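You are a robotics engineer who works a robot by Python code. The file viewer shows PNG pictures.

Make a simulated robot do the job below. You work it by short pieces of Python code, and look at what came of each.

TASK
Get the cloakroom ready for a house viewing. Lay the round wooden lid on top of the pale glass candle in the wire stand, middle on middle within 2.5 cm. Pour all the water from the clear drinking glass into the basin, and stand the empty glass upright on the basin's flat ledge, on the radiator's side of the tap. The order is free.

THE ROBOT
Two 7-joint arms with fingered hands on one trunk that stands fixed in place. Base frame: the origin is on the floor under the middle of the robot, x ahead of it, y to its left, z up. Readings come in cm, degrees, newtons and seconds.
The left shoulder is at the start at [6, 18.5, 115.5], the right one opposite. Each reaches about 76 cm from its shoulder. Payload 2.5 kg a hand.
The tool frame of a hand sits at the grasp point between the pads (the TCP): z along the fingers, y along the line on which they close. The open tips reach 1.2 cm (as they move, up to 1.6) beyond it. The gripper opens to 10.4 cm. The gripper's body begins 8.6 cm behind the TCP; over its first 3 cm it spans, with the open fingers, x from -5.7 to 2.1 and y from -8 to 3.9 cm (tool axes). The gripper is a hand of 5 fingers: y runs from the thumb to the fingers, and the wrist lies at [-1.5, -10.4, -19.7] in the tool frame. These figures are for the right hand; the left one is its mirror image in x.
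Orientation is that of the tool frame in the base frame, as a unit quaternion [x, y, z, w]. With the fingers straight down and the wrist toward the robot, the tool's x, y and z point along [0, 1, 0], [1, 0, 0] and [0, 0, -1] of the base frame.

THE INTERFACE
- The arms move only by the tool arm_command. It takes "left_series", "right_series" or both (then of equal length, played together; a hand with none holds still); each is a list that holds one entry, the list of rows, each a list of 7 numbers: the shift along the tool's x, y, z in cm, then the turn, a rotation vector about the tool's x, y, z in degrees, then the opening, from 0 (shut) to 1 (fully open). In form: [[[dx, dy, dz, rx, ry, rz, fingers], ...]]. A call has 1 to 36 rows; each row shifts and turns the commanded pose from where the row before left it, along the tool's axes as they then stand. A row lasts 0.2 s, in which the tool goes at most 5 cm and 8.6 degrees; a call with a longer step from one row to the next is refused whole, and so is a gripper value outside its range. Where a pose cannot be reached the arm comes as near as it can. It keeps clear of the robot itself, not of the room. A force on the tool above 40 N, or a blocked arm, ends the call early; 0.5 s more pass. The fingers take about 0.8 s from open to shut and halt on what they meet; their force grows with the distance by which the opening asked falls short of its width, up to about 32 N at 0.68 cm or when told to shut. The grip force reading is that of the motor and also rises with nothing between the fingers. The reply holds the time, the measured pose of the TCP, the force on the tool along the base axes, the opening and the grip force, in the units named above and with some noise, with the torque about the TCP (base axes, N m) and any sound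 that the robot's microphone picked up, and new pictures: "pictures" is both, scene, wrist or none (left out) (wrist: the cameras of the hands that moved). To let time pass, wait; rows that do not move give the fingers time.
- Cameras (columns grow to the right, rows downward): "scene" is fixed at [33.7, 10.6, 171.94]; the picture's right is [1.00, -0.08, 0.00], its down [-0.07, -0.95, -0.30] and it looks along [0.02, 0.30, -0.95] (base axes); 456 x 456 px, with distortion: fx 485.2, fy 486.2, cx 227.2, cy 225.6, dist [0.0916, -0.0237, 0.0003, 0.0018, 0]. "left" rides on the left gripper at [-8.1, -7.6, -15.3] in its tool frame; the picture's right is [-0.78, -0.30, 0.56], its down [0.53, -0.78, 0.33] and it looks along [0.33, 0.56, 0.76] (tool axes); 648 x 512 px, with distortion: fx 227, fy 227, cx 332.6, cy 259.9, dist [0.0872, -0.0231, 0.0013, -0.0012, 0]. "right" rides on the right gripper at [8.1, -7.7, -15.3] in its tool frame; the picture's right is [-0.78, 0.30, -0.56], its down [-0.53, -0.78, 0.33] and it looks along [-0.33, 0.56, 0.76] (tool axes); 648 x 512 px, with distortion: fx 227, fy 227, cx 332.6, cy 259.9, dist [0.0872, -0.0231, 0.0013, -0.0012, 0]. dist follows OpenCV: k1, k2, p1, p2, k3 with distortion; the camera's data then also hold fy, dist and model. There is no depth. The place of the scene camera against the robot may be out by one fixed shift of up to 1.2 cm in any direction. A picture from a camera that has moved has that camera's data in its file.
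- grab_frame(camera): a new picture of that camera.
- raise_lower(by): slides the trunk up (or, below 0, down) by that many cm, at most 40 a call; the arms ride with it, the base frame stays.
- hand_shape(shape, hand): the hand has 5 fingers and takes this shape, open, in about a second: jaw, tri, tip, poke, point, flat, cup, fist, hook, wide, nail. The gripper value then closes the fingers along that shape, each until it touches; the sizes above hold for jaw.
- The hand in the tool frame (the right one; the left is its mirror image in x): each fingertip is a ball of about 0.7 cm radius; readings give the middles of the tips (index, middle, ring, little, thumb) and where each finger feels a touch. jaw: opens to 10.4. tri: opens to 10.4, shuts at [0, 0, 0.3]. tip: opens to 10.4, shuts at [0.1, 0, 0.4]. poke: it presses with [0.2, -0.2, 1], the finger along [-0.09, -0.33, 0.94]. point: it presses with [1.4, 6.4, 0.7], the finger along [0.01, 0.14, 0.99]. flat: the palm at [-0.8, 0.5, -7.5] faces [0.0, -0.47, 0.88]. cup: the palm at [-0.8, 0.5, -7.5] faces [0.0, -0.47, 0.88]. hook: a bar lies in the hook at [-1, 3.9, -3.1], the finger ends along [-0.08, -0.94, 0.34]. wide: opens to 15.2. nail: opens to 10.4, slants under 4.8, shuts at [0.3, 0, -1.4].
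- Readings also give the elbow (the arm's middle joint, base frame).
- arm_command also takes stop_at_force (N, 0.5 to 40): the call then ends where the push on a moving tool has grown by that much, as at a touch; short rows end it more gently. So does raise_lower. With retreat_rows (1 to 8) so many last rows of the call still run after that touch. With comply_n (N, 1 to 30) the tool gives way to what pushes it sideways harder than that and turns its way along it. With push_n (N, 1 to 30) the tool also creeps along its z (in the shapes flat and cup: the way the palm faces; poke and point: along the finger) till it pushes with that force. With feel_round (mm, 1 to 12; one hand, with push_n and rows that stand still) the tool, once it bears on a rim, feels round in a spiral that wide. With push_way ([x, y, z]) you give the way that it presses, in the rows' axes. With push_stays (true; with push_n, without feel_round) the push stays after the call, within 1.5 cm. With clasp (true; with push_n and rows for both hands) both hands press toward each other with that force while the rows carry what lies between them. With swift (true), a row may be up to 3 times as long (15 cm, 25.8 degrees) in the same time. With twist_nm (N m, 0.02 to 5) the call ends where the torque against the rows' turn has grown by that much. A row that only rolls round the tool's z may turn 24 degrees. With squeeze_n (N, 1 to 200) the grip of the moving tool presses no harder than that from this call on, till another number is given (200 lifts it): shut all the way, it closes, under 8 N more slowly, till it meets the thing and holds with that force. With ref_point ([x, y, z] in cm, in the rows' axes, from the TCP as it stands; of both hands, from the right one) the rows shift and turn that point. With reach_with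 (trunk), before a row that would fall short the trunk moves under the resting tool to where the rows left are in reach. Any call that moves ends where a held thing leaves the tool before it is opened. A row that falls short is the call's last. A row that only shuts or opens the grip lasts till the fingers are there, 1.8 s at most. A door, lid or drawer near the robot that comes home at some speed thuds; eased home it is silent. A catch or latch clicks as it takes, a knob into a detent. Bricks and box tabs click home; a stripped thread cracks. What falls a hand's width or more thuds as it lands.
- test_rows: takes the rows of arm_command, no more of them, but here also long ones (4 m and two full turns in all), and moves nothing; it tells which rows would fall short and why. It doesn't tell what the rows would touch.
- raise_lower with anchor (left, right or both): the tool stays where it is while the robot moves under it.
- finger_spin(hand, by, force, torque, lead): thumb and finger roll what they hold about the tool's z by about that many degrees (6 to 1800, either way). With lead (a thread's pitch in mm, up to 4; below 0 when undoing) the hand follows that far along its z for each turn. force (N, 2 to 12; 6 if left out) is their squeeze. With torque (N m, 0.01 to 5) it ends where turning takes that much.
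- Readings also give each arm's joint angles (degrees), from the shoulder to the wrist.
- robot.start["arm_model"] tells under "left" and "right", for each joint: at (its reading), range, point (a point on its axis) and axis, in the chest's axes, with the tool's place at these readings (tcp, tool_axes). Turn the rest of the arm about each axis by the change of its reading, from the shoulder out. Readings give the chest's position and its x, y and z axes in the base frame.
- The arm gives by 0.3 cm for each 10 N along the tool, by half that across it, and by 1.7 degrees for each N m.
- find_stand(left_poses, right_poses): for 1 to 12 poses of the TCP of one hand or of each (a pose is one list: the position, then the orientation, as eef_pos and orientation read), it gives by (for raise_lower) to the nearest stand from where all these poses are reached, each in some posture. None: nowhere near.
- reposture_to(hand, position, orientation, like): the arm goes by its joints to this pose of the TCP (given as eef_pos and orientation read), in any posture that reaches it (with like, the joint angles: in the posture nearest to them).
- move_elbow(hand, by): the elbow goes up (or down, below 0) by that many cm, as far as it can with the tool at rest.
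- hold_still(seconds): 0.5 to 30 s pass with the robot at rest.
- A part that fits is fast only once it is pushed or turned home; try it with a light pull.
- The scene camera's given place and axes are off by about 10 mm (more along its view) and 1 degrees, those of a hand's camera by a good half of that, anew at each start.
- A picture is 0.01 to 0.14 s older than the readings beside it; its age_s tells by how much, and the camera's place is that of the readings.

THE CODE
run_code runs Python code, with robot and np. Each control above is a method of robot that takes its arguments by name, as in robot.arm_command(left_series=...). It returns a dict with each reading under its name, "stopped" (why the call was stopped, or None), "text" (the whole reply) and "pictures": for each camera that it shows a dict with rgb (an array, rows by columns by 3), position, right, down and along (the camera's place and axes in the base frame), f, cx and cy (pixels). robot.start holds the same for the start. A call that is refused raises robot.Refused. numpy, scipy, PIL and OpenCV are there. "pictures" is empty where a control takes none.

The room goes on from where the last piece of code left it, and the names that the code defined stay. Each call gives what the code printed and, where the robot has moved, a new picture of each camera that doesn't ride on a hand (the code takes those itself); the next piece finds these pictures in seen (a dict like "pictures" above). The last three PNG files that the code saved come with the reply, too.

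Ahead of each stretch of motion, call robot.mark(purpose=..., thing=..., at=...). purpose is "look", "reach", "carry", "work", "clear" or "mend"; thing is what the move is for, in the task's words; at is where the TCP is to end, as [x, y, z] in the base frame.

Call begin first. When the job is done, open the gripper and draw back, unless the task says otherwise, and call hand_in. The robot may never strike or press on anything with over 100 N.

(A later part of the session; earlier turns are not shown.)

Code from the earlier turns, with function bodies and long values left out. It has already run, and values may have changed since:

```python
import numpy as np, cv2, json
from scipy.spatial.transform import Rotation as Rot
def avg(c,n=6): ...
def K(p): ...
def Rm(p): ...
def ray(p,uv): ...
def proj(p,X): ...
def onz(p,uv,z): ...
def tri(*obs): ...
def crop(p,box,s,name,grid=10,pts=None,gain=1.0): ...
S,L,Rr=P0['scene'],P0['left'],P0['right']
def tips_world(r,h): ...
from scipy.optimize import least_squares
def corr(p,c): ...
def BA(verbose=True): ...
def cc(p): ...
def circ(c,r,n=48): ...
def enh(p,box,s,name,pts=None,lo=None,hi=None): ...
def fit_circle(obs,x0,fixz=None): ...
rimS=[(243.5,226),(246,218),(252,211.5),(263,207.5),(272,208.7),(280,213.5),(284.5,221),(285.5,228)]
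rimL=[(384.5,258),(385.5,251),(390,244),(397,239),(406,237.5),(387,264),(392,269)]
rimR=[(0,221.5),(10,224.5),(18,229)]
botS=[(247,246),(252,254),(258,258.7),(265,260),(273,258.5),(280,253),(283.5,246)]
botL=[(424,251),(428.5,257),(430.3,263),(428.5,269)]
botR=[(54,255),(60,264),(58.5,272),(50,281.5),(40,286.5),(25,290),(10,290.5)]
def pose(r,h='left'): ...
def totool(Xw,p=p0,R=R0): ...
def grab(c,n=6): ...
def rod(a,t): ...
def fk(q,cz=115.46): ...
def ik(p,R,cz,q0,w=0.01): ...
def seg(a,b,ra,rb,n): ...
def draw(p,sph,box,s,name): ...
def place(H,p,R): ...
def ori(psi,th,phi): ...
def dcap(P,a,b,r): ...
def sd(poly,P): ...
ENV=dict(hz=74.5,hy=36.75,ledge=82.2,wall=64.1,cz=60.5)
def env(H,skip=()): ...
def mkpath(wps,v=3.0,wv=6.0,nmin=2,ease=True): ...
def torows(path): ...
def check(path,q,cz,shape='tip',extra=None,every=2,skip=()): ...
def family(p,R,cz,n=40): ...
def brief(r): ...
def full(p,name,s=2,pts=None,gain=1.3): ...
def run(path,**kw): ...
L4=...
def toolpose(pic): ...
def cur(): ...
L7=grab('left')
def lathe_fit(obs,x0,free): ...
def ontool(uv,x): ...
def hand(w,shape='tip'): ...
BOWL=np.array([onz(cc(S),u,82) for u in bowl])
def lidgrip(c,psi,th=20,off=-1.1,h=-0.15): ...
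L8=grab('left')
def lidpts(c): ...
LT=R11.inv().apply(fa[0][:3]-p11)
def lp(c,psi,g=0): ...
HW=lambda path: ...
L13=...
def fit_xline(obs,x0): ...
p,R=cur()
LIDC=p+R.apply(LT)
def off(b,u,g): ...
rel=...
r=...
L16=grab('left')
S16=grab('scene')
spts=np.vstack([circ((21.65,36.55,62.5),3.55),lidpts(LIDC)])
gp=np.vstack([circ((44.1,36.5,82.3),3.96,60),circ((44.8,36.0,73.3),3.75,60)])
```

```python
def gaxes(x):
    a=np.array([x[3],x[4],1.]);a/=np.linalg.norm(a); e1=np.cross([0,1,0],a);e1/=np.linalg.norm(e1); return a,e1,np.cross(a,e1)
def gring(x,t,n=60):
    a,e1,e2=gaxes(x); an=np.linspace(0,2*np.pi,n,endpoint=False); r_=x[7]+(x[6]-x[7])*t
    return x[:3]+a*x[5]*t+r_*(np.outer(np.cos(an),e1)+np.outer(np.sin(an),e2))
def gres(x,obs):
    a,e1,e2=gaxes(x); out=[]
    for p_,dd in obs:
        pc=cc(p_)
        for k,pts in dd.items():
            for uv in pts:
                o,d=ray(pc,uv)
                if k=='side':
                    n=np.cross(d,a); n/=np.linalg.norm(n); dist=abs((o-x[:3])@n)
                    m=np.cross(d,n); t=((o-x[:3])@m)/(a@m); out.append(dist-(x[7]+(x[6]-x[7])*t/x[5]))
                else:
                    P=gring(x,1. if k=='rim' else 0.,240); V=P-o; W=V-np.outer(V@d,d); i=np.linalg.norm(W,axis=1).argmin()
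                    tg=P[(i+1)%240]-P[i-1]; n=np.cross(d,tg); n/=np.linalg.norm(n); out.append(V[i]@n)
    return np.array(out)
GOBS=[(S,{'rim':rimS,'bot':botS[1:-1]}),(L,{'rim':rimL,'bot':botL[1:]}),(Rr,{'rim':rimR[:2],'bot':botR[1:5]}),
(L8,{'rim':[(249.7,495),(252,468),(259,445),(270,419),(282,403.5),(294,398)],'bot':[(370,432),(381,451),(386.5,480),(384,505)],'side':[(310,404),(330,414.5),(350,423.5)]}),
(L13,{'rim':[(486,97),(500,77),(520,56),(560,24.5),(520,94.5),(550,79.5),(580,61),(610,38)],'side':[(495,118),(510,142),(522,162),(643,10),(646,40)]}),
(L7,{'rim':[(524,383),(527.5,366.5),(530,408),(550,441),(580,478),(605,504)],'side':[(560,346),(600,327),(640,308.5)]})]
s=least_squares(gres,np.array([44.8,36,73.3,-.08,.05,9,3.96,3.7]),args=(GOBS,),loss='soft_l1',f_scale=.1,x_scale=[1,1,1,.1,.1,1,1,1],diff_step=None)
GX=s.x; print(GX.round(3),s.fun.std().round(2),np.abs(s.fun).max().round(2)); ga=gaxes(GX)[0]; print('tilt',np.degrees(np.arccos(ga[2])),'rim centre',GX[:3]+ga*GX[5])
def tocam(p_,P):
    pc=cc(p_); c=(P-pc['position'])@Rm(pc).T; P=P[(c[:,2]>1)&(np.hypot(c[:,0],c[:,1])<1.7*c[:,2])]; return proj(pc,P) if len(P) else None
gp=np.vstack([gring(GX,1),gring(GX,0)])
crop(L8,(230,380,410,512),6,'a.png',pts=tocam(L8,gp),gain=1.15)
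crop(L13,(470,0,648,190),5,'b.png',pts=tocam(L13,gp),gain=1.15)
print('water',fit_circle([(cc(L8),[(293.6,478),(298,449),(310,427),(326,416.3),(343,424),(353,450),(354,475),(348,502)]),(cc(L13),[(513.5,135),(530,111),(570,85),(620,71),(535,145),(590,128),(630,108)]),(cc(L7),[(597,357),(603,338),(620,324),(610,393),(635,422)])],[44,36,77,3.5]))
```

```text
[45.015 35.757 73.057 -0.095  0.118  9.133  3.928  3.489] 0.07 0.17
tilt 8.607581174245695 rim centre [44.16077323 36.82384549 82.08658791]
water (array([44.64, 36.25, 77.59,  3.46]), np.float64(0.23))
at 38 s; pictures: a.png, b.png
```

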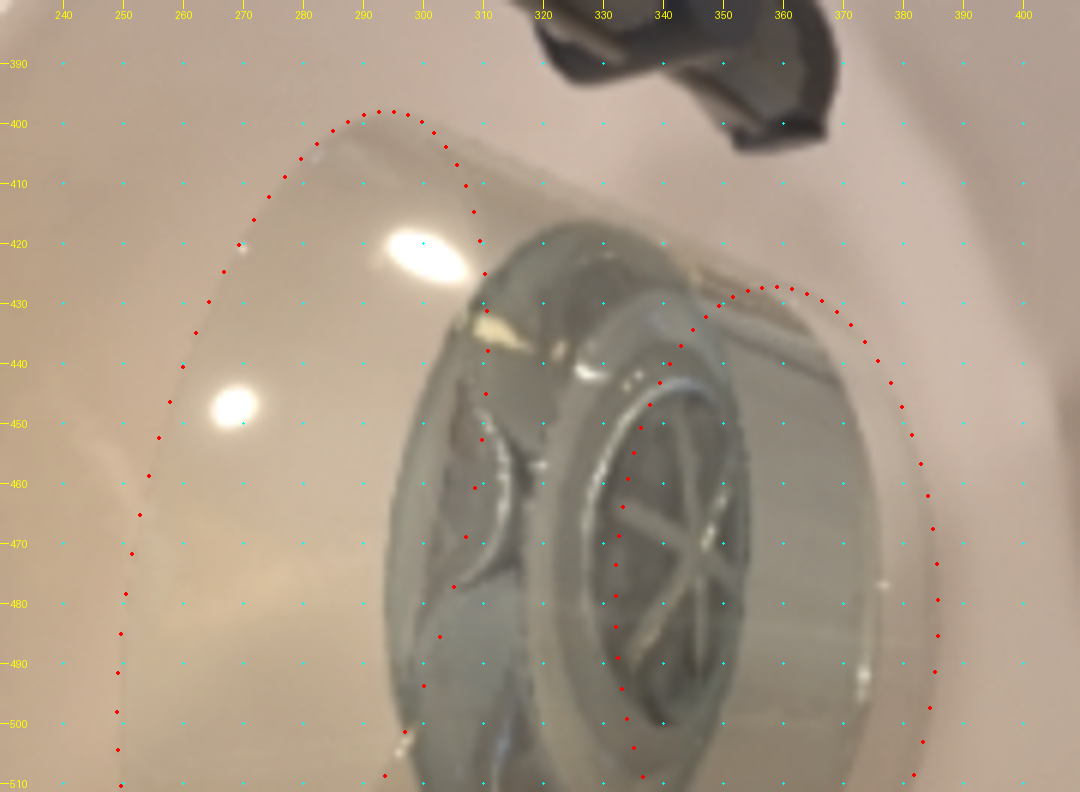

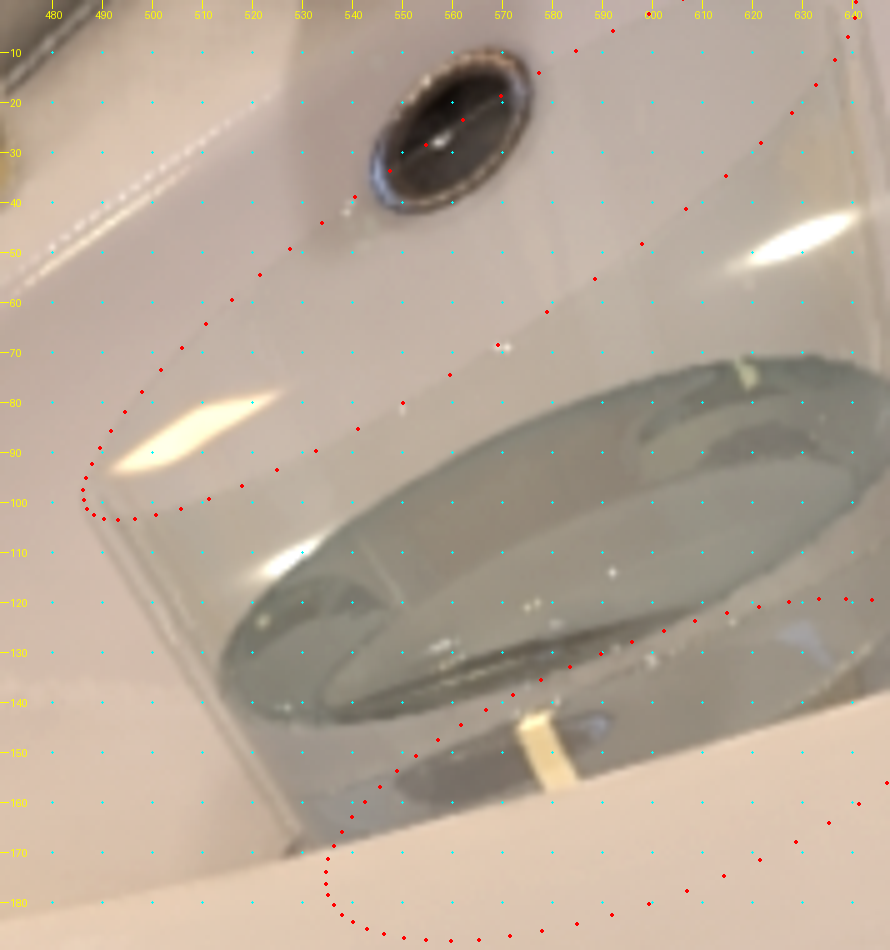

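```python
def dbox(P,s0,s1,w,z0,z1):
    s_=((P[:,0]-49.1)+(P[:,1]-42.9))*.7071; n_=((P[:,0]-49.1)-(P[:,1]-42.9))*.7071
    q=np.c_[np.maximum(s0-s_,s_-s1),np.abs(n_)-w,np.maximum(z0-P[:,2],P[:,2]-z1)]
    return np.linalg.norm(np.maximum(q,0),axis=1)+np.minimum(q.max(1),0)
_env=env
def env(H,skip=()):
    d=_env(H,skip); P=H[:,:3]
    v=np.min([dbox(P,-.2,8,1.55,86,89.6),dbox(P,2.8,8,1.6,91,93.2),dbox(P,7,13.5,2.15,82,93.4)],0)-H[:,3]
    d['tap']=(round(float(v.min()),1),int(v.argmin())); return d
GH=9.13
def gtool(phi,depth=2.4,back=.5):
    """glass frame (base centre, axis) in the tool frame"""
    R=ori(0,0,-phi); return R.inv().apply(np.array([0,back,-(GH-depth)])),R.inv().apply([0,0,1.])
def gsph(phi):
    b,a=gtool(phi); e1=np.array([0,1.,0]); e2=np.cross(a,e1)
    return np.array([np.r_[b+a*(.2+(GH-.4)*t)+(3.3+.44*t)*(np.cos(u)*e1+np.sin(u)*e2),.2] for t in (0,.5,1) for u in np.linspace(0,2*np.pi,12,endpoint=False)])
def gpose(base,axis,psi,phi):
    v=np.cross([0,0,1.],axis); Rt=Rot.from_rotvec(v/ (np.linalg.norm(v)+1e-12)*np.arccos(np.clip(axis[2],-1,1)))
    R=Rt*ori(psi,0,-phi); return np.array(base)-R.apply(gtool(phi)[0]),R
UP=np.array([0,0,1.]); SPOT=np.array([59.7,40.8,82.05])
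for phi in [35,45,55]:
    for psi in [70,85,100,115]:
        a,b=gpose(GX[:3],ga,psi,phi); q,e=ik(a,b,115.5,np.array([20,30,-20,100,-20,-80,100.]))
        print('pick',phi,psi,{k:v for k,v in env(place(hand(10.4,'jaw'),a,b)).items() if v[0]<5},q.round().astype(int),round(e,1))
    for psi in [100,110,120,130]:
        a,b=gpose(SPOT,UP,psi,phi); q,e=ik(a,b,115.5,np.array([40,30,-20,70,-20,-80,100.]))
        print('ledge',phi,psi,{k:v for k,v in env(place(hand(9.2,'jaw'),a,b)).items() if v[0]<5},q.round().astype(int),round(e,1))
print([onz(cc(L8),u,82.05).round(1) for u in [(404,330),(312,320)]],[onz(cc(L7),u,81.9).round(1) for u in [(452,380),(465,425)]],[onz(cc(L4),u,81.9).round(1) for u in [(414,275),(417,320),(421,352)]])
```

```text
pick 35 70 {'basin': (2.3, 29), 'tap': (4.2, 3)} [-16  37   5 109   5 -52 105] 0.0
pick 35 85 {'basin': (2.5, 29)} [ -9  29   3 110  -7 -68 113] 0.0
pick 35 100 {'basin': (2.6, 29)} [ -1  22  -1 108 -17 -82 121] 0.0
pick 35 115 {'basin': (2.6, 29)} [  7  17  -3 102 -25 -94 128] 0.0
ledge 35 100 {'wall': (2.0, 48), 'basin': (4.4, 29), 'tap': (-0.0, 13)} [ 42  23 -13  68 -16 -83 111] 0.0
ledge 35 110 {'wall': (0.6, 72), 'basin': (4.4, 29), 'tap': (0.2, 15)} [ 48  20 -15  59 -22 -88 119] 0.0
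ledge 35 120 {'wall': (-0.8, 72), 'basin': (4.4, 29), 'tap': (0.4, 16)} [ 55  16 -17  46 -26 -90 129] 0.0
ledge 35 130 {'wall': (-2.2, 72), 'basin': (4.4, 29), 'tap': (0.7, 16)} [ 67  11 -20  23 -27 -89 141] 0.1
pick 45 70 {'basin': (1.8, 64), 'tap': (4.7, 5)} [-20  34   7 107  -1 -38 112] 0.0
pick 45 85 {'basin': (1.6, 63)} [-14  25   5 110 -15 -55 121] 0.0
pick 45 100 {'basin': (1.4, 63)} [ -7  20  -1 108 -25 -72 131] 0.0
pick 45 115 {'basin': (1.4, 62)} [  2  16  -5 103 -32 -86 139] 0.0
ledge 45 100 {'wall': (2.0, 48), 'basin': (4.0, 29), 'tap': (-0.1, 33)} [ 35  24 -12  75 -20 -77 119] 0.0
ledge 45 110 {'wall': (1.1, 48), 'basin': (4.0, 29), 'tap': (0.1, 16)} [ 40  20 -15  67 -26 -83 127] 0.0
ledge 45 120 {'wall': (0.4, 48), 'basin': (4.0, 29), 'tap': (0.4, 16)} [ 47  17 -17  55 -31 -88 136] 0.0
ledge 45 130 {'wall': (-0.3, 48), 'basin': (4.0, 29), 'tap': (0.7, 16)} [ 57  13 -20  38 -32 -90 147] 0.1
pick 55 70 {'basin': (-0.4, 64)} [-22  27  10 103  -7 -24 117] 0.0
pick 55 85 {'basin': (-1.0, 63)} [-18  18   8 107 -25 -41 129] 0.0
pick 55 100 {'basin': (-1.0, 62)} [-11  19  -2 106 -36 -62 144] 0.0
pick 55 115 {'basin': (-0.8, 62)} [ -2  16  -8 101 -41 -80 152] 0.0
ledge 55 100 {'wall': (2.0, 48), 'basin': (3.5, 39), 'tap': (-0.2, 31)} [ 29  25 -12  78 -26 -69 129] 0.0
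ledge 55 110 {'wall': (1.1, 48), 'basin': (3.4, 36), 'tap': (0.1, 16)} [ 35  21 -15  71 -32 -77 138] 0.0
ledge 55 120 {'wall': (0.3, 48), 'basin': (3.1, 38), 'tap': (0.4, 16)} [ 42  17 -19  60 -36 -84 146] 0.0
ledge 55 130 {'wall': (-0.3, 48), 'basin': (2.9, 39), 'tap': (0.7, 16)} [ 51  13 -22  44 -38 -88 155] 0.0
[array([58.2, 33.9, 82. ]), array([53.1, 44.4, 82. ])] [array([52. , 43.5, 81.9]), array([50. , 46.1, 81.9])] [array([56.2, 36.5, 81.9]), array([54.9, 39.3, 81.9]), array([53.8, 41.1, 81.9])]
at 38 s; pictures: none, as the robot has not moved
```

```python
def scene_tool(pic,pose_,uv,x):
    o,d=ray(cc(pic),uv); o=pose_[1].inv().apply(o-pose_[0]); d=pose_[1].inv().apply(d); return (o+d*(x-o[0])/d[0]).round(1)
ps=toolpose(L)
print('mid PIP,DIP open',scene_tool(S,ps,(196,109.5),0.1),scene_tool(S,ps,(197.5,122),0.2),'idx',scene_tool(S,ps,(178.7,127.7),-1.8),scene_tool(S,ps,(187,135.5),-1.5))
print('w7.6 idx DIP,PIP',ontool((320.5,240.5),-1.7),ontool((303,226),-1.9),'thumb IP',ontool((346.5,364),-1.05),'open',ontool((349,372),-1.05))
p16=toolpose(L16)
def scene_z(pic,pose_,uv,z):
    o,d=ray(cc(pic),uv); o=pose_[1].inv().apply(o-pose_[0]); d=pose_[1].inv().apply(d); return (o+d*(z-o[2])/d[2]).round(1)
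print('w7.3 outer edges: middle',scene_z(S16,p16,(145,263.5),-4),'index',scene_z(S16,p16,(156,267),-4),'knuckle',scene_z(S16,p16,(143,281),-8),'little',scene_z(S16,p16,(119,292),-9))
print('wall',[ (lambda o,d:(o+d*(82.15-o[2])/d[2]).round(2))(*ray(cc(L8),u)) for u in [(400,259),(480,285)]])
crop(L8,(300,210,560,420),5,'a.png',pts=tocam(L8,np.vstack([circ((59.65,40.2,82.05),3.49),BOWL])),gain=1.3)
```

```text
mid PIP,DIP open [ 0.1  6.4 -4.4] [ 0.2  6.4 -1.3] idx [-1.8  4.2 -3.8] [-1.5  5.1 -1.3]
w7.6 idx DIP,PIP [-1.7   4.63 -1.38] [-1.9   4.61 -3.81] thumb IP [-1.05 -4.94 -2.2 ] open [-1.05 -5.36 -2.19]
w7.3 outer edges: middle [ 1.   6.5 -4. ] index [-1.2  5.6 -4. ] knuckle [ 1.   3.6 -8. ] little [ 5.5  2.  -9. ]
wall [array([63.98, 38.86, 82.15]), array([63.98, 31.06, 82.15])]
at 38 s; pictures: a.png
```

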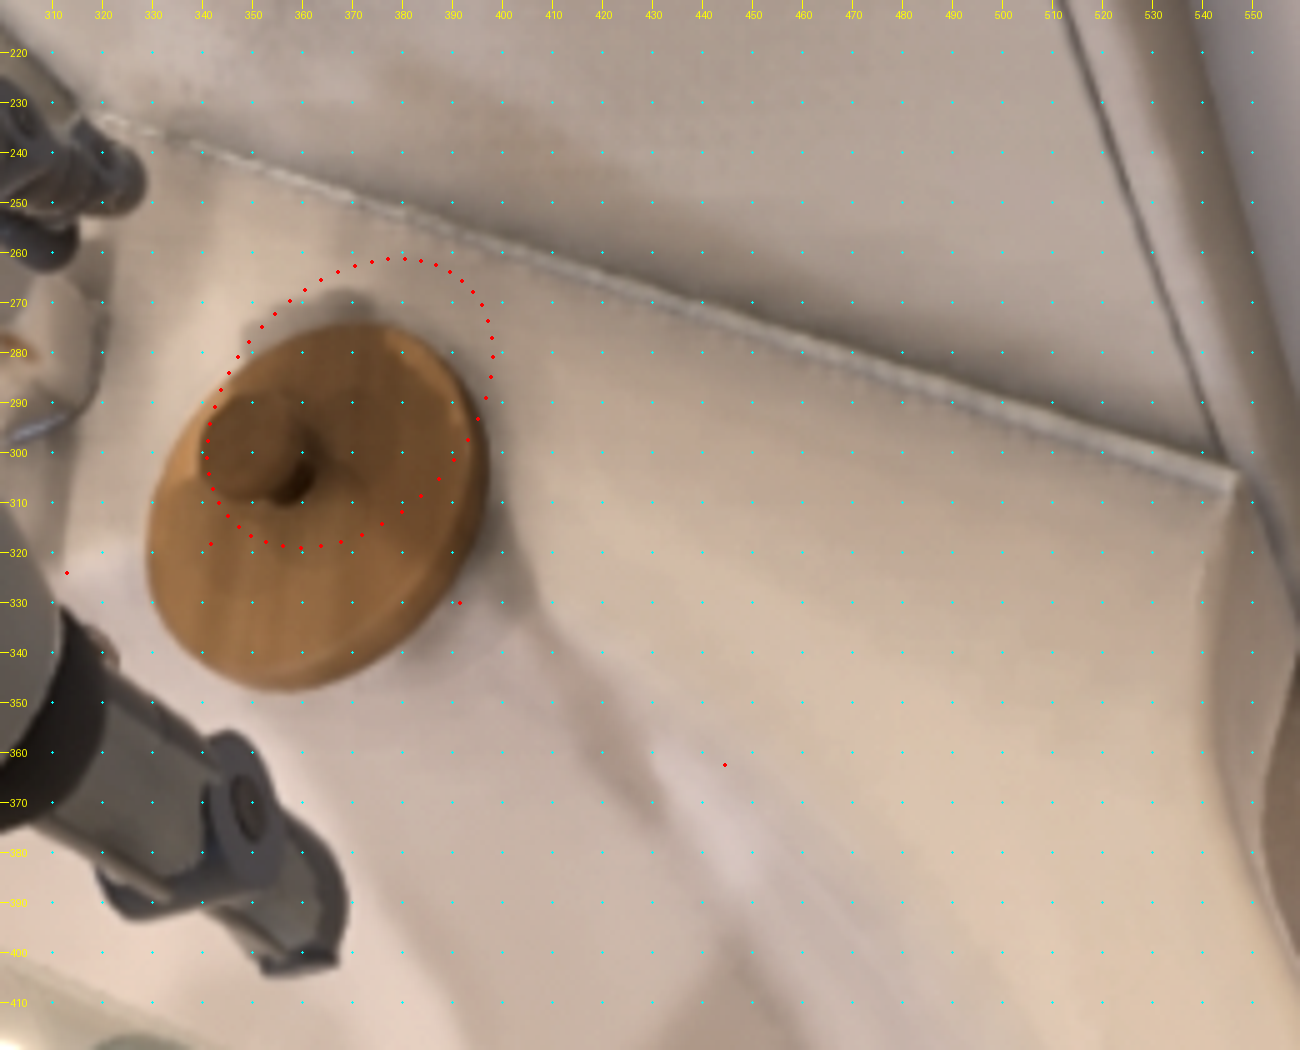

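```python
_hand2=hand
def hand(w,shape='jaw'):
    H=_hand2(w,shape)
    if shape=='jaw':
        h=w/2+0.65; s=(5.85-h)/5.1
        def finger(m,p,d,t): return seg(m,p,1.2,1.0,4)+seg(p,d,1.0,.9,3)+seg(d,t,.9,.72,3)
        H[0:10]=finger((-1,2.5,-7.3),(-.9,4.4,-3.9),(-.7,5.1-1.9*s,-1.6),(-.6,h,.35))
        H[10:20]=finger((1,2.7,-7.5),(1,6.4-2.4*s,-4.3),(1.1,6.4-4*s,-1.6),(1.1,h,.4))
        H[20:30]=finger((2.9,2.3,-7.7),(2.9,5.3-1.6*s,-4.5),(2.8,5.9-3.4*s,-1.9),(2.8,h+.1,0))
    return H
ENV['wall']=64.1
def gtool(phi,th=0,depth=2.5,back=.4):
    R=ori(0,th,-phi); return R.inv().apply(np.array([0,back,-(GH-depth)])),R.inv().apply([0,0,1.])
def gpose(base,axis,psi,phi,th):
    v=np.cross([0,0,1.],axis); Rt=Rot.from_rotvec(v/ (np.linalg.norm(v)+1e-12)*np.arccos(np.clip(axis[2],-1,1)))
    R=Rt*ori(psi,th,-phi); return np.array(base)-R.apply(gtool(phi,th)[0]),R
SPOT=np.array([59.65,39.9,82.05])
for th in [0,6,12]:
  for phi in [30,38,45]:
    o=[]
    for psi in [70,85,100,110,120]:
        a,b=gpose(SPOT,UP,psi,phi,th); e=env(place(hand(8.8,'jaw'),a,b)); o.append((psi,e['wall'],e['tap']))
    a,b=gpose(GX[:3],ga,90,phi,th)
    print(th,phi,o,'pick',env(place(hand(10.4,'jaw'),a,b))['basin'])
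```

```text
0 30 [(70, (1.0, 9), (-0.7, 31)), (85, (2.2, 9), (-0.0, 32)), (100, (0.8, 72), (0.1, 13)), (110, (-0.6, 72), (0.4, 13)), (120, (-1.9, 72), (0.5, 13))] pick (2.6, 29)
0 38 [(70, (1.0, 9), (-1.5, 30)), (85, (2.2, 9), (-0.3, 32)), (100, (2.3, 48), (0.0, 13)), (110, (1.5, 48), (0.2, 13)), (120, (0.3, 72), (0.4, 13))] pick (2.4, 29)
0 45 [(70, (1.0, 9), (-1.6, 59)), (85, (2.2, 9), (-0.3, 33)), (100, (2.3, 48), (0.1, 13)), (110, (1.5, 48), (0.1, 13)), (120, (0.7, 48), (0.3, 13))] pick (0.9, 63)
6 30 [(70, (1.0, 9), (-0.5, 31)), (85, (2.2, 9), (0.2, 32)), (100, (0.5, 72), (0.4, 13)), (110, (-1.2, 72), (0.8, 13)), (120, (-2.9, 72), (0.8, 13))] pick (3.1, 29)
6 38 [(70, (1.0, 9), (-1.1, 30)), (85, (2.2, 9), (-0.1, 32)), (100, (2.3, 48), (0.3, 13)), (110, (1.1, 72), (0.5, 13)), (120, (-0.7, 72), (0.7, 13))] pick (1.9, 63)
6 45 [(70, (1.0, 9), (-1.3, 59)), (85, (2.2, 9), (-0.2, 33)), (100, (2.3, 48), (0.4, 13)), (110, (1.5, 48), (0.4, 13)), (120, (0.7, 48), (0.6, 13))] pick (0.7, 63)
12 30 [(70, (1.0, 9), (-0.3, 31)), (85, (2.2, 9), (0.3, 39)), (100, (0.2, 72), (0.7, 39)), (110, (-1.8, 72), (0.9, 39)), (120, (-3.7, 72), (1.3, 13))] pick (3.0, 63)
12 38 [(70, (1.0, 9), (-0.9, 31)), (85, (2.2, 9), (0.1, 33)), (100, (2.3, 48), (0.6, 23)), (110, (0.6, 72), (0.9, 23)), (120, (-1.5, 72), (1.1, 13))] pick (1.5, 63)
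12 45 [(70, (1.0, 9), (-1.2, 31)), (85, (2.2, 9), (-0.1, 32)), (100, (2.3, 48), (0.4, 23)), (110, (1.5, 48), (0.7, 13)), (120, (0.4, 72), (0.9, 13))] pick (0.2, 63)
at 38 s; pictures: none, as the robot has not moved
```

```python
PHI,TH=42,8
GB,GA=gtool(PHI,TH)
def gsph(GB,GA):
    e1=np.cross(GA,[1.,0,0]); e1/=np.linalg.norm(e1); e2=np.cross(GA,e1)
    return np.array([np.r_[GB+GA*(.2+(GH-.4)*t)+(3.3+.44*t)*(np.cos(u)*e1+np.sin(u)*e2),.2] for t in (0,.5,1) for u in np.linspace(0,2*np.pi,12,endpoint=False)])
GS=gsph(GB,GA)
def upright(psi):
    R=ori(psi,TH,-PHI); a=R.apply(GA); v=np.cross(a,UP); n=np.linalg.norm(v)
    return (Rot.from_rotvec(v/n*np.arcsin(n)) if n>1e-9 else Rot.identity())*R
def pourpose(lip,psi,beta,T,g=0):
    U=upright(psi); ps=np.radians(psi); xh=np.array([-np.sin(ps),np.cos(ps),0]); yh=np.array([np.cos(ps),np.sin(ps),0])
    d=-xh*np.cos(np.radians(beta))-yh*np.sin(np.radians(beta))
    lt=GB+GA*GH+3.93*U.inv().apply(d)
    R=Rot.from_rotvec(np.cross(UP,d)*np.radians(T))*U
    return (np.array(lip,float)-R.apply(lt),R,g)
for beta in [10,30,50]:
  for psi in [75,45,15,-15]:
    a,b,_=pourpose((43,34,86),psi,beta,120); q,e=ik(a,b,115.5,np.array([0,35,-10,110,-10,-60,-10.])); pts=fk(q)[2]
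    H=np.vstack([place(np.vstack([hand(7.8),GS]),a,b),seg(pts[3],pts[5],5,4.3,6)])
    print(beta,psi,'heading',psi-90-beta,'wrist',pts[5].round(),'cam',H[72,:3].round(),q.round().astype(int),round(e,1),{k:v for k,v in env(H).items() if v[0]<6})
```

```text
10 75 heading -25 wrist [51. 14. 95.] cam [52. 18. 84.] [  42   -1  -10   47  -77 -113   13] 0.1 {'basin': (1.1, 72), 'tap': (4.8, 16)}
10 45 heading -55 wrist [40. 13. 95.] cam [42. 15. 84.] [  21   14  -29   89  -64 -104    0] 0.0 {'basin': (3.1, 72), 'tap': (5.4, 9)}
10 15 heading -85 wrist [30. 17. 95.] cam [33. 18. 84.] [  0  26 -24 115 -57 -79  -4] 0.0 {'basin': (4.3, 72), 'tap': (4.7, 95)}
10 -15 heading -115 wrist [23. 26. 95.] cam [27. 25. 84.] [-25  34  -1 125 -44 -37  -5] 0.0 {'basin': (3.6, 72), 'tap': (3.4, 95)}
30 75 heading -45 wrist [40. 12. 90.] cam [44. 17. 81.] [  21   15  -34   81  -75 -105   18] 0.0 {'basin': (0.7, 72), 'tap': (5.7, 9)}
30 45 heading -75 wrist [29. 17. 90.] cam [36. 19. 81.] [ -1  29 -30 107 -74 -79  21] 0.0 {'basin': (2.2, 72), 'tap': (5.3, 95)}
30 15 heading -105 wrist [23. 26. 90.] cam [29. 24. 81.] [-19  52 -23 116 -77 -56  46] 0.1 {'basin': (2.0, 72), 'tap': (3.6, 94)}
30 -15 heading -135 wrist [21. 37. 90.] cam [26. 33. 81.] [-31  33  16 106 -11  26 -22] 0.0 {'basin': (-0.2, 72), 'tap': (3.1, 93), 'handle': (4.4, 72)}
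50 75 heading -65 wrist [30. 17. 84.] cam [39. 20. 78.] [  5  30 -40  92 -87 -89  43] 0.0 {'basin': (-0.3, 72)}
50 45 heading -95 wrist [24. 26. 84.] cam [32. 24. 78.] [ -6  51 -41 102 -93 -74  68] 0.1 {'basin': (-0.1, 72), 'tap': (4.0, 94)}
50 15 heading -125 wrist [22. 36. 84.] cam [28. 31. 78.] [  -3   69  -51   93 -110  -73  106] 0.1 {'basin': (-1.6, 72), 'tap': (3.2, 93), 'handle': (3.8, 72)}
50 -15 heading -155 wrist [26. 46. 84.] cam [29. 38. 78.] [-10  46  -1  66  -3  77  -8] 0.1 {'basin': (-6.8, 72), 'tap': (3.7, 91), 'handle': (0.2, 72)}
at 38 s; pictures: none, as the robot has not moved
```

```python
def dglass(H,x):
    a=gaxes(x)[0]; V=H[:,:3]-x[:3]; h=V@a; rad=np.linalg.norm(V-np.outer(h,a),axis=1); hc=np.clip(h,0,x[5])
    return np.hypot(rad-(x[7]+(x[6]-x[7])*hc/x[5])+.1,h-hc)-.1-H[:,3]
PGg,RG=gpose(GX[:3],ga,80,PHI,TH)
for w in [10.4,8.8,8.2,7.6]:
    d=dglass(place(hand(w),PGg,RG),GX); print(w,[ (round(d[i:i+10].min(),2),int(d[i:i+10].argmin())) for i in (0,10,20,30)],'thumb',d[40:49].min().round(2),d[40:49].argmin(),'palm',d[49:].min().round(2))
back=ga*0.8+0.45*RG.apply(np.cross([0,1,0],GA)/np.linalg.norm(np.cross([0,1,0],GA)))*np.sign(np.cross([0,1,0],GA)[0]); back/=np.linalg.norm(back); print(back)
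for t in [0,1,2,3,4,6]:
    d=dglass(place(hand(10.4),PGg+back*t+RG.apply([0,.2,0]),RG),GX); print(t,d[:40].min().round(2),d[40:49].min().round(2))
PREg=PGg+back*7+RG.apply([0,.2,0])
p,R=cur()
wp=[(p,R,.7),(np.array([21.9,29.0,76.]),ori(87,20,0),.6),(np.array([22.5,30.3,82.]),ori(85,20,0),.6),(np.array([26,32,87.5]),ori(82,18,-3),.7),(np.array([33,34.5,89]),ori(81,12,-22),.85),(PREg,RG,1.)]
path=mkpath(wp,v=3.5)
q=check(path,np.array(r['left_joint angles']),115.5,'tri',every=1)
print(robot.test_rows(left_series=[torows(path+[(PGg,RG,1.)])])['text'])
```

```text
10.4 [(np.float64(-0.12), 5), (np.float64(1.42), 9), (np.float64(1.77), 2), (np.float64(2.37), 6)] thumb 0.7 2 palm 2.07
8.8 [(np.float64(-0.29), 6), (np.float64(0.63), 9), (np.float64(1.15), 9), (np.float64(2.02), 8)] thumb 0.42 7 palm 2.07
8.2 [(np.float64(-0.4), 6), (np.float64(0.34), 9), (np.float64(0.86), 9), (np.float64(1.85), 9)] thumb 0.17 7 palm 2.07
7.6 [(np.float64(-0.51), 6), (np.float64(0.04), 9), (np.float64(0.59), 9), (np.float64(1.63), 9)] thumb -0.08 7 palm 2.07
[-0.56173234  0.18373875  0.80665783]
0 0.03 0.55
1 0.44 0.83
2 1.02 0.94
3 1.6 1.03
4 1.96 1.09
6 3.15 2.02
0 [21.4 28.6 67.4] ik 0.0 [ -24    8  -20  102  -54 -100  113] elb [-3. 21. 90.] {'handle': (3.0, 13)}
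1 [21.4 28.6 67.9] ik 0.0 [ -24    8  -20  103  -54 -101  112] elb [-3. 21. 90.] {'handle': (2.8, 13)}
2 [21.5 28.6 69.3] ik 0.0 [ -25    8  -20  107  -54 -103  110] elb [-4. 22. 90.] {'handle': (2.4, 15)}
3 [21.6 28.7 71.7] ik 0.0 [ -26   10  -21  113  -55 -105  105] elb [-4. 22. 91.] {'handle': (1.9, 16)}
4 [21.8 28.9 75. ] ik 0.0 [ -27   11  -21  121  -56 -109  100] elb [-4. 23. 91.] {'handle': (2.3, 19)}
5 [22.1 29.4 78.4] ik 0.0 [ -26   13  -21  129  -57 -113   93] elb [-4. 24. 91.] {'handle': (3.9, 19)}
6 [22.5 30.2 81.8] ik 0.0 [ -26   11  -18  136  -59 -113   83] elb [-4. 23. 91.] {'basin': (3.6, 9)}
7 [23.8 31.1 85.1] ik 0.0 [ -23    9  -14  142  -59 -113   73] elb [-3. 22. 90.] {}
8 [25.9 32.  87.5] ik 1.0 [ -16    9  -10  142  -56 -113   66] elb [ 0. 22. 89.] {}
9 [28.  32.7 88.2] ik 1.2 [ -14    9   -6  142  -50 -110   66] elb [ 2. 23. 89.] {}
10 [30.1 33.5 88.7] ik 1.3 [ -13   10   -1  142  -43 -105   68] elb [ 2. 23. 89.] {}
11 [32.2 34.2 89. ] ik 1.1 [-14  10   5 142 -35 -98  71] elb [ 2. 23. 89.] {}
12 [34.  34.9 88.9] ik 0.4 [-15  10  10 142 -28 -92  74] elb [ 1. 23. 89.] {}
13 [35.8 35.6 88.6] ik 0.0 [-16  10  14 140 -22 -84  76] elb [ 0. 23. 89.] {}
14 [37.5 36.4 87.9] ik 0.0 [-17   9  18 137 -17 -76  80] elb [-0. 23. 90.] {}
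15 [39.  37.  86.9] ik 0.0 [-18   9  20 132 -13 -67  83] elb [-0. 23. 90.] {}
16 [40.1 37.5 86.1] ik 0.0 [-18   9  22 128 -10 -61  85] elb [-1. 23. 90.] {}
17 [40.7 37.8 85.5] ik 0.0 [-18   8  23 126  -9 -56  86] elb [-1. 23. 90.] {}
18 [40.9 37.9 85.3] ik 0.0 [-18   8  23 125  -8 -55  86] elb [-1. 23. 90.] {}
left hand would fall short: row 8, 9, 10, 11, 12 (row 8: joint 4, 6 at its end (1 is at the shoulder); short by 1.7 cm and 2.0 degrees; another posture of the arm reaches the last pose; with reach_with the robot looks for a place from which the rows are in reach)
left fingertips at the last pose, as now bent (base frame): [[46.3, 40.4, 80.3], [45.1, 40.6, 79.0], [38.9, 36.5, 81.5], [37.6, 36.6, 81.1], [44.2, 31.9, 79.4]]
at 38 s; pictures: scene
```

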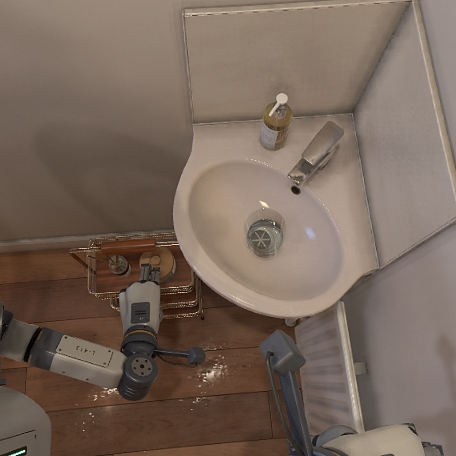

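```python
_gtool=gtool
for th in [4,8]:
  for dep,bk in [(2.5,.4),(2.0,.4),(2.0,0),(1.7,.2)]:
    gtool=lambda phi,th_=0,dep=dep,bk=bk:_gtool(phi,th_,dep,bk)
    a,b=gpose(GX[:3],ga,80,PHI,th); o=[]
    for w in [10.4,8.8,7.7]:
        d=dglass(place(hand(w),a,b),GX); o.append([float(round(d[i:i+10].min(),2)) for i in (0,10,20,30)]+[float(d[40:49].min().round(2))])
    H=place(hand(7.7),a,b); dp=GH-(H[[9,19,29,39,48],:3]-GX[:3])@ga
    a2,b2=gpose(np.array([59.7,40,82.05]),UP,112,PHI,th); e=env(place(hand(8.8),a2,b2))
    print(th,dep,bk,o,'depths',dp.round(1),e['tap'],e['wall'])
```

```text
4 2.5 0.4 [[-0.15, 1.41, 1.84, 2.4, 0.63], [-0.28, 0.62, 1.07, 2.02, 0.26], [-0.37, 0.07, 0.56, 1.62, -0.07]] depths [2.  3.2 4.  3.7 3. ] (0.3, 13) (1.3, 48)
4 2.0 0.4 [[0.15, 1.39, 1.81, 2.38, 0.68], [-0.15, 0.59, 1.05, 2.0, 0.34], [-0.35, 0.05, 0.53, 1.6, -0.1]] depths [1.5 2.7 3.5 3.2 2.5] (0.3, 13) (1.3, 48)
4 2.0 0 [[0.17, 1.41, 1.93, 2.69, 0.83], [-0.12, 0.62, 1.19, 2.28, 0.4], [-0.32, 0.08, 0.68, 1.87, -0.05]] depths [1.5 2.7 3.5 3.2 2.5] (0.2, 13) (1.6, 48)
4 1.7 0.2 [[0.2, 1.38, 1.86, 2.52, 0.84], [-0.09, 0.59, 1.1, 2.13, 0.36], [-0.29, 0.04, 0.59, 1.72, -0.09]] depths [1.2 2.4 3.2 2.9 2.2] (0.2, 13) (1.5, 48)
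8 2.5 0.4 [[-0.12, 1.42, 1.77, 2.37, 0.7], [-0.29, 0.63, 1.15, 2.02, 0.42], [-0.49, 0.09, 0.63, 1.66, -0.04]] depths [1.7 2.9 3.7 3.4 3.3] (0.5, 13) (1.3, 48)
8 2.0 0.4 [[0.05, 1.4, 1.83, 2.35, 0.77], [-0.24, 0.61, 1.12, 2.0, 0.4], [-0.43, 0.07, 0.61, 1.64, -0.06]] depths [1.2 2.4 3.2 2.9 2.8] (0.5, 13) (1.3, 48)
8 2.0 0 [[0.08, 1.42, 1.99, 2.66, 0.92], [-0.21, 0.64, 1.25, 2.29, 0.43], [-0.4, 0.1, 0.75, 1.91, -0.08]] depths [1.2 2.4 3.2 2.9 2.8] (0.4, 13) (1.7, 48)
8 1.7 0.2 [[0.2, 1.39, 1.89, 2.49, 0.88], [-0.07, 0.61, 1.17, 2.13, 0.4], [-0.34, 0.07, 0.66, 1.76, -0.08]] depths [0.9 2.1 2.9 2.6 2.5] (0.4, 13) (1.5, 48)
at 38 s; pictures: none, as the robot has not moved
```

```python
TH=6
gtool=lambda phi,th_=0:_gtool(phi,th_,2.2,.25)
GB,GA=gtool(PHI,TH); GS=gsph(GB,GA)
PGg,RG=gpose(GX[:3],ga,82,PHI,TH); PGg=PGg+RG.apply([0,.2,0])
back=np.array([-.45,.2,.87]); PREg=PGg+back*6.5
p,R=cur()
wp=[(p,R,.7),(np.array([21.9,29.0,76.]),ori(87,20,0),.6),(np.array([22.8,30.5,82.]),ori(85,20,0),.55),(np.array([26.5,32.5,86.2]),ori(84,20,0),.6),(np.array([34,35.3,87.5]),ori(83,14,-17),.8),(PREg,RG,1.)]
path=mkpath(wp,v=3.5)
q=check(path,np.array(r['left_joint angles']),115.5,'tri',every=1)
print([float(dglass(place(hand(g*10.4,'tri'),a,b),GX).min().round(1)) for a,b,g in path], dglass(place(hand(10.4),PREg,RG),GX).min())
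print(robot.test_rows(left_series=[torows(path+[(PGg,RG,1.)])])['text'])
```

```text
0 [21.4 28.6 67.4] ik 0.0 [ -24    8  -20  102  -54 -100  113] elb [-3. 21. 90.] {'handle': (3.0, 13)}
1 [21.4 28.6 67.9] ik 0.0 [ -24    8  -20  103  -54 -101  112] elb [-3. 21. 90.] {'handle': (2.8, 13)}
2 [21.5 28.6 69.2] ik 0.0 [ -25    8  -20  107  -54 -102  110] elb [-4. 22. 90.] {'handle': (2.4, 15)}
3 [21.6 28.7 71.4] ik 0.0 [ -26    9  -21  113  -55 -105  106] elb [-4. 22. 91.] {'handle': (1.9, 16)}
4 [21.8 28.9 74.5] ik 0.0 [ -27   11  -21  120  -56 -108  101] elb [-4. 23. 91.] {'handle': (2.2, 19)}
5 [22.1 29.3 77.9] ik 0.0 [ -26   12  -21  128  -57 -112   94] elb [-4. 23. 91.] {'handle': (3.6, 19)}
6 [22.6 30.2 81.2] ik 0.0 [ -26   12  -18  134  -58 -113   85] elb [-4. 23. 91.] {'basin': (3.5, 9)}
7 [23.9 31.3 84.1] ik 0.0 [ -22    9  -14  139  -59 -113   75] elb [-2. 22. 90.] {'basin': (3.2, 9)}
8 [26.4 32.5 86.2] ik 0.0 [ -16    8  -10  138  -59 -113   66] elb [ 1. 22. 89.] {'basin': (3.9, 48)}
9 [28.8 33.5 86.8] ik 0.0 [ -12    9   -6  137  -54 -111   65] elb [ 2. 22. 89.] {'basin': (2.8, 48)}
10 [31.4 34.4 87.3] ik 0.0 [ -11    9   -1  137  -46 -106   67] elb [ 3. 23. 89.] {'basin': (3.0, 48)}
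11 [33.6 35.2 87.5] ik 0.0 [-11   9   4 137 -39 -99  70] elb [ 3. 23. 89.] {'basin': (3.3, 48)}
12 [35.4 35.8 87.5] ik 0.0 [-11   9   8 136 -33 -94  73] elb [ 3. 23. 89.] {'basin': (3.4, 48)}
13 [37.  36.4 87.4] ik 0.0 [-11   9  12 134 -27 -88  75] elb [ 3. 23. 89.] {}
14 [38.5 36.9 87.2] ik 0.0 [-11   9  15 132 -22 -81  78] elb [ 3. 23. 89.] {}
15 [39.8 37.4 86.8] ik 0.0 [-12   9  18 130 -17 -75  81] elb [ 2. 23. 89.] {}
16 [40.8 37.7 86.4] ik 0.0 [-13   8  20 128 -13 -68  83] elb [ 2. 23. 89.] {}
17 [41.3 37.9 86. ] ik 0.0 [-14   8  22 126 -10 -63  84] elb [ 1. 23. 89.] {}
18 [41.6 38.  85.7] ik 0.0 [-14   8  23 125  -9 -60  85] elb [ 1. 23. 89.] {}
19 [41.7 38.  85.6] ik 0.0 [-14   8  23 124  -8 -59  86] elb [ 1. 23. 89.] {}
[18.6, 18.6, 18.4, 18.0, 17.4, 16.8, 16.3, 15.1, 13.2, 11.3, 9.5, 8.3, 7.4, 6.1, 5.1, 4.2, 3.5, 3.1, 2.8, 2.7] 2.7456200592464732
every row is in reach
left fingertips at the last pose, as now bent (base frame): [[46.0, 40.7, 80.4], [44.9, 40.9, 79.1], [38.7, 36.6, 81.8], [37.5, 36.7, 81.5], [44.2, 32.2, 79.9]]
at 38 s; pictures: scene
```

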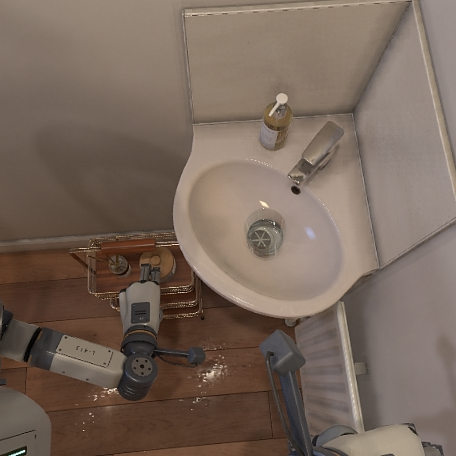

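```python
PREg=PGg+back*8.3
print([float(dglass(place(hand(w),PREg,RG),GX).min().round(1)) for w in (0,2,4,6,8,10.4)])
wp[-1]=(PREg,RG,1.); wp[-2]=(np.array([33.5,35.2,87.5]),ori(83,14,-17),.8)
path=mkpath(wp,v=3.5)
t=robot.test_rows(left_series=[torows(path+[(PGg,RG,1.)])])['text']; print(t)
robot.mark(purpose='reach',thing='clear drinking glass',at=[float(x) for x in PGg.round(1)])
if t.startswith('every'):
    r=run(path)
    if not r['stopped']: r=robot.hand_shape(shape='jaw',hand='left')
    brief(r)
    L17=grab('left');S17=grab('scene'); print(toolpose(L17)[0],PREg)
    gp=np.vstack([gring(GX,1),gring(GX,0)])
    crop(L17,(260,200,480,440),5,'a.png',pts=tocam(L17,gp),gain=1.3)
    crop(S17,(100,220,210,320),8,'b.png',gain=1.6)
```

```text
[3.1, 3.4, 3.7, 4.1, 4.1, 4.3]
every row is in reach
left fingertips at the last pose, as now bent (base frame): [[46.0, 40.7, 80.4], [44.9, 40.9, 79.1], [38.7, 36.7, 81.8], [37.5, 36.7, 81.5], [44.2, 32.2, 79.8]]
{'stopped': None, 'clock': 42.9, 'left_eef_pos': [40.81, 38.25, 87.24], 'left_force': [-0.3, 0.1, -0.6], 'left_torque': [0.01, 0.03, 0.04], 'left_gripper_width': 10.16, 'left_grip_force': 0.1, 'left_joint angles': [-17.1, 11.4, 23.1, 128.4, -6.1, -62.5, 88.3], 'left_elbow': [0.32, 24.8, 89.73], 'chest position': [-0.01, 0.04, 115.47]}
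tips [[42.26, 43.88, 87.46], [41.15, 44.17, 86.2], [39.88, 43.46, 85.05], [37.51, 43.68, 84.89], [40.06, 32.22, 87.12]]
[40.86201034 38.39426127 87.2153148 ] [40.90474005 38.39148557 87.15722291]
at 43 s; pictures: scene, a.png, b.png
```

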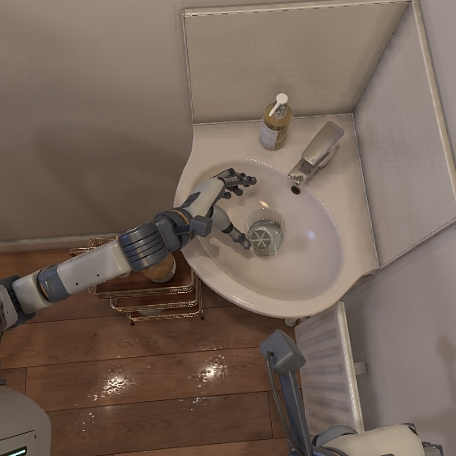

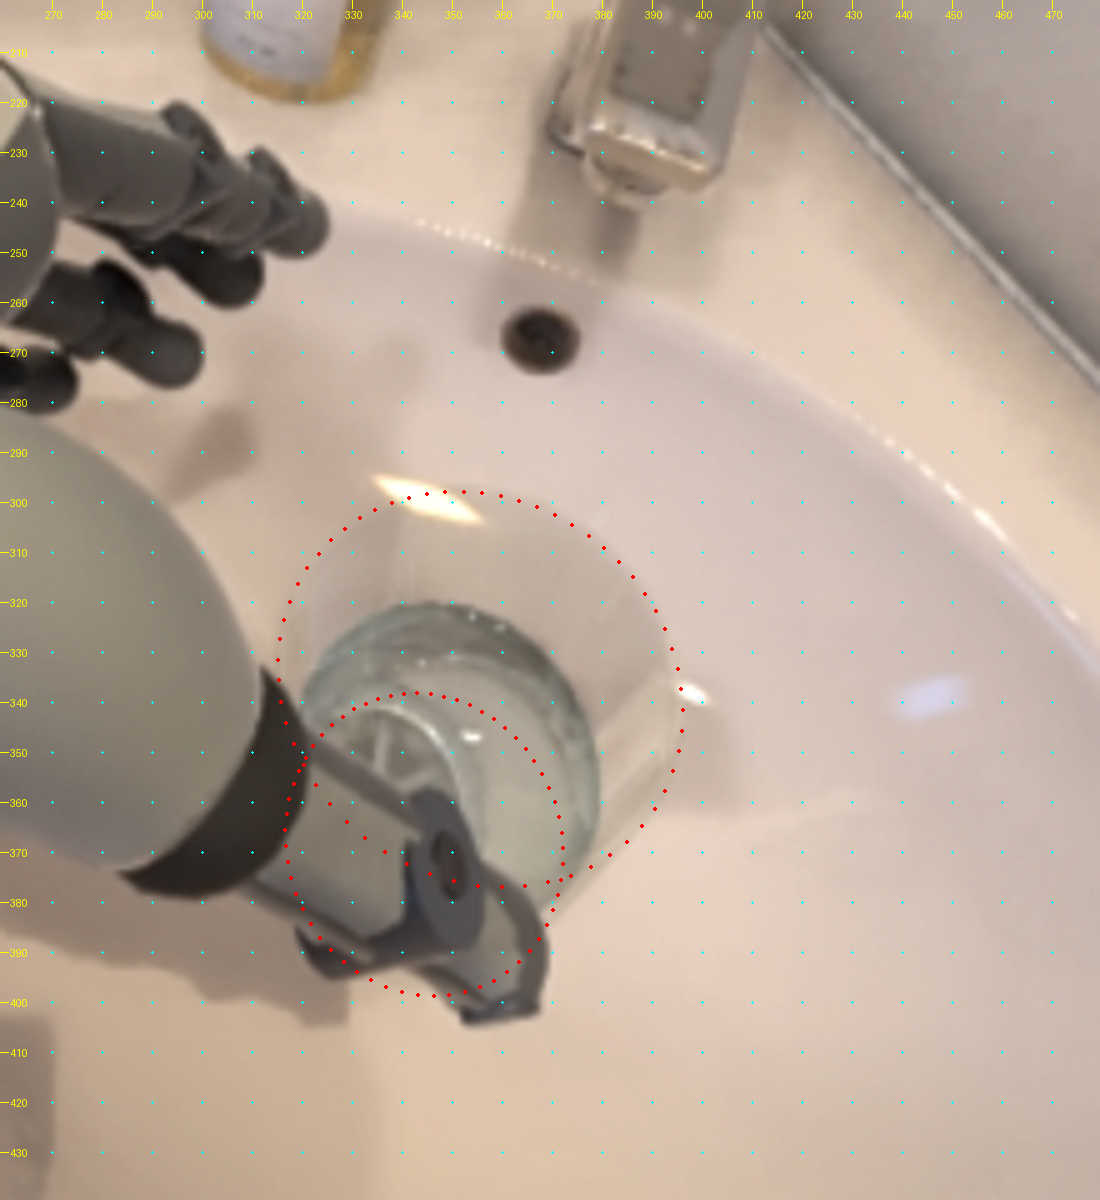

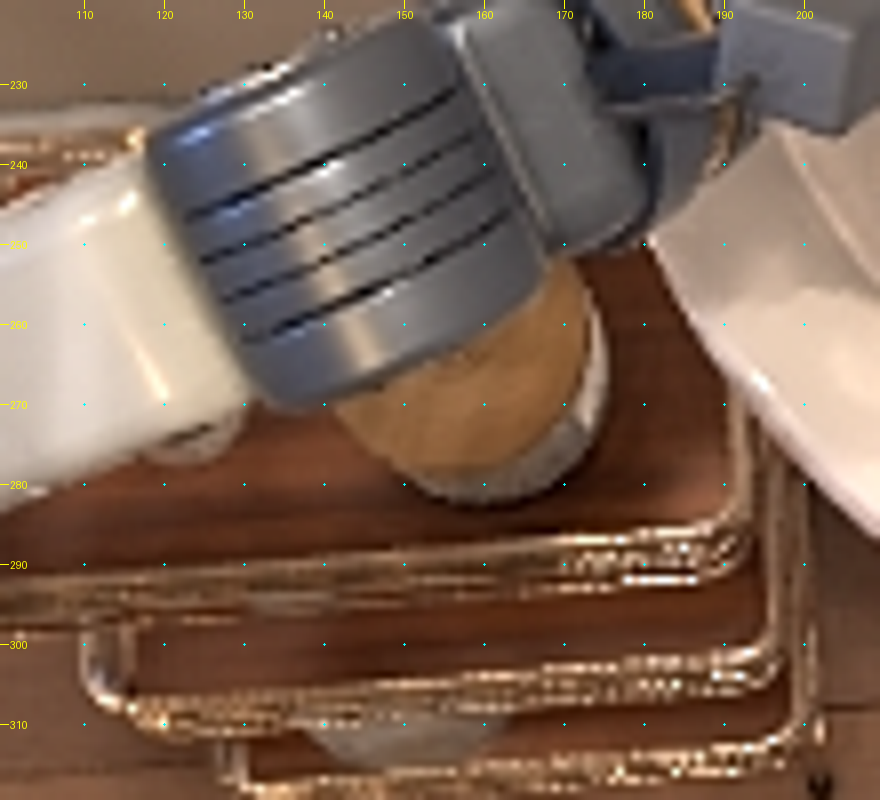

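```python
p,R=cur()
path=mkpath([(p,R,1.),(PGg+back*3,RG,1.),(PGg,RG,1.)],v=1.5)
print([ (float(dglass(place(hand(10.4),a,b),GX).min().round(1)),env(place(hand(10.4),a,b))['basin']) for a,b,g in path])
r=run(path[:4]); 
if not r['stopped']: r=run(path[3:],stop_at_force=3)
brief(r); print(r['left_fingertips'])
L18=grab('left');S18=grab('scene'); print(toolpose(L18)[0],PGg)
crop(L18,(240,180,440,420),5,'a.png',pts=tocam(L18,gp),gain=1.3)
crop(S18,(190,170,310,290),8,'b.png',pts=tocam(S18,gp),gain=1.3)
```

```text
[(4.4, (5.6, 61)), (3.9, (5.5, 61)), (2.7, (5.3, 61)), (1.5, (4.0, 62)), (0.9, (3.7, 62)), (0.8, (2.3, 63)), (0.4, (1.9, 63)), (0.2, (1.7, 63))]
{'stopped': None, 'clock': 46.3, 'left_eef_pos': [44.7, 36.5, 80.02], 'left_force': [-1.4, -1.1, -1.6], 'left_torque': [-0.01, -0.02, 0.01], 'left_gripper_width': 10.16, 'left_grip_force': 0.2, 'left_joint angles': [-13.1, 11.5, 12.9, 110.9, -18.7, -50.7, 100.7], 'left_elbow': [2.05, 24.46, 89.41], 'chest position': [-0.01, 0.04, 115.43]}
tips [[46.14, 42.14, 80.22], [45.04, 42.42, 78.96], [43.71, 42.62, 77.9], [41.38, 42.59, 78.05], [43.96, 30.46, 79.92]]
["left joints allow a turn about the tool's z of: [330.0, -220.0]"]
[[-0.59, 5.78, 0.36], [1.1, 5.91, 0.35], [2.79, 5.93, 0.05], [4.2, 5.58, -1.77], [0.02, -6.08, 0.13]]
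[44.66910978 36.62382867 80.01742311] [44.63974005 36.73148557 79.93622291]
at 46 s; pictures: scene, a.png, b.png
```

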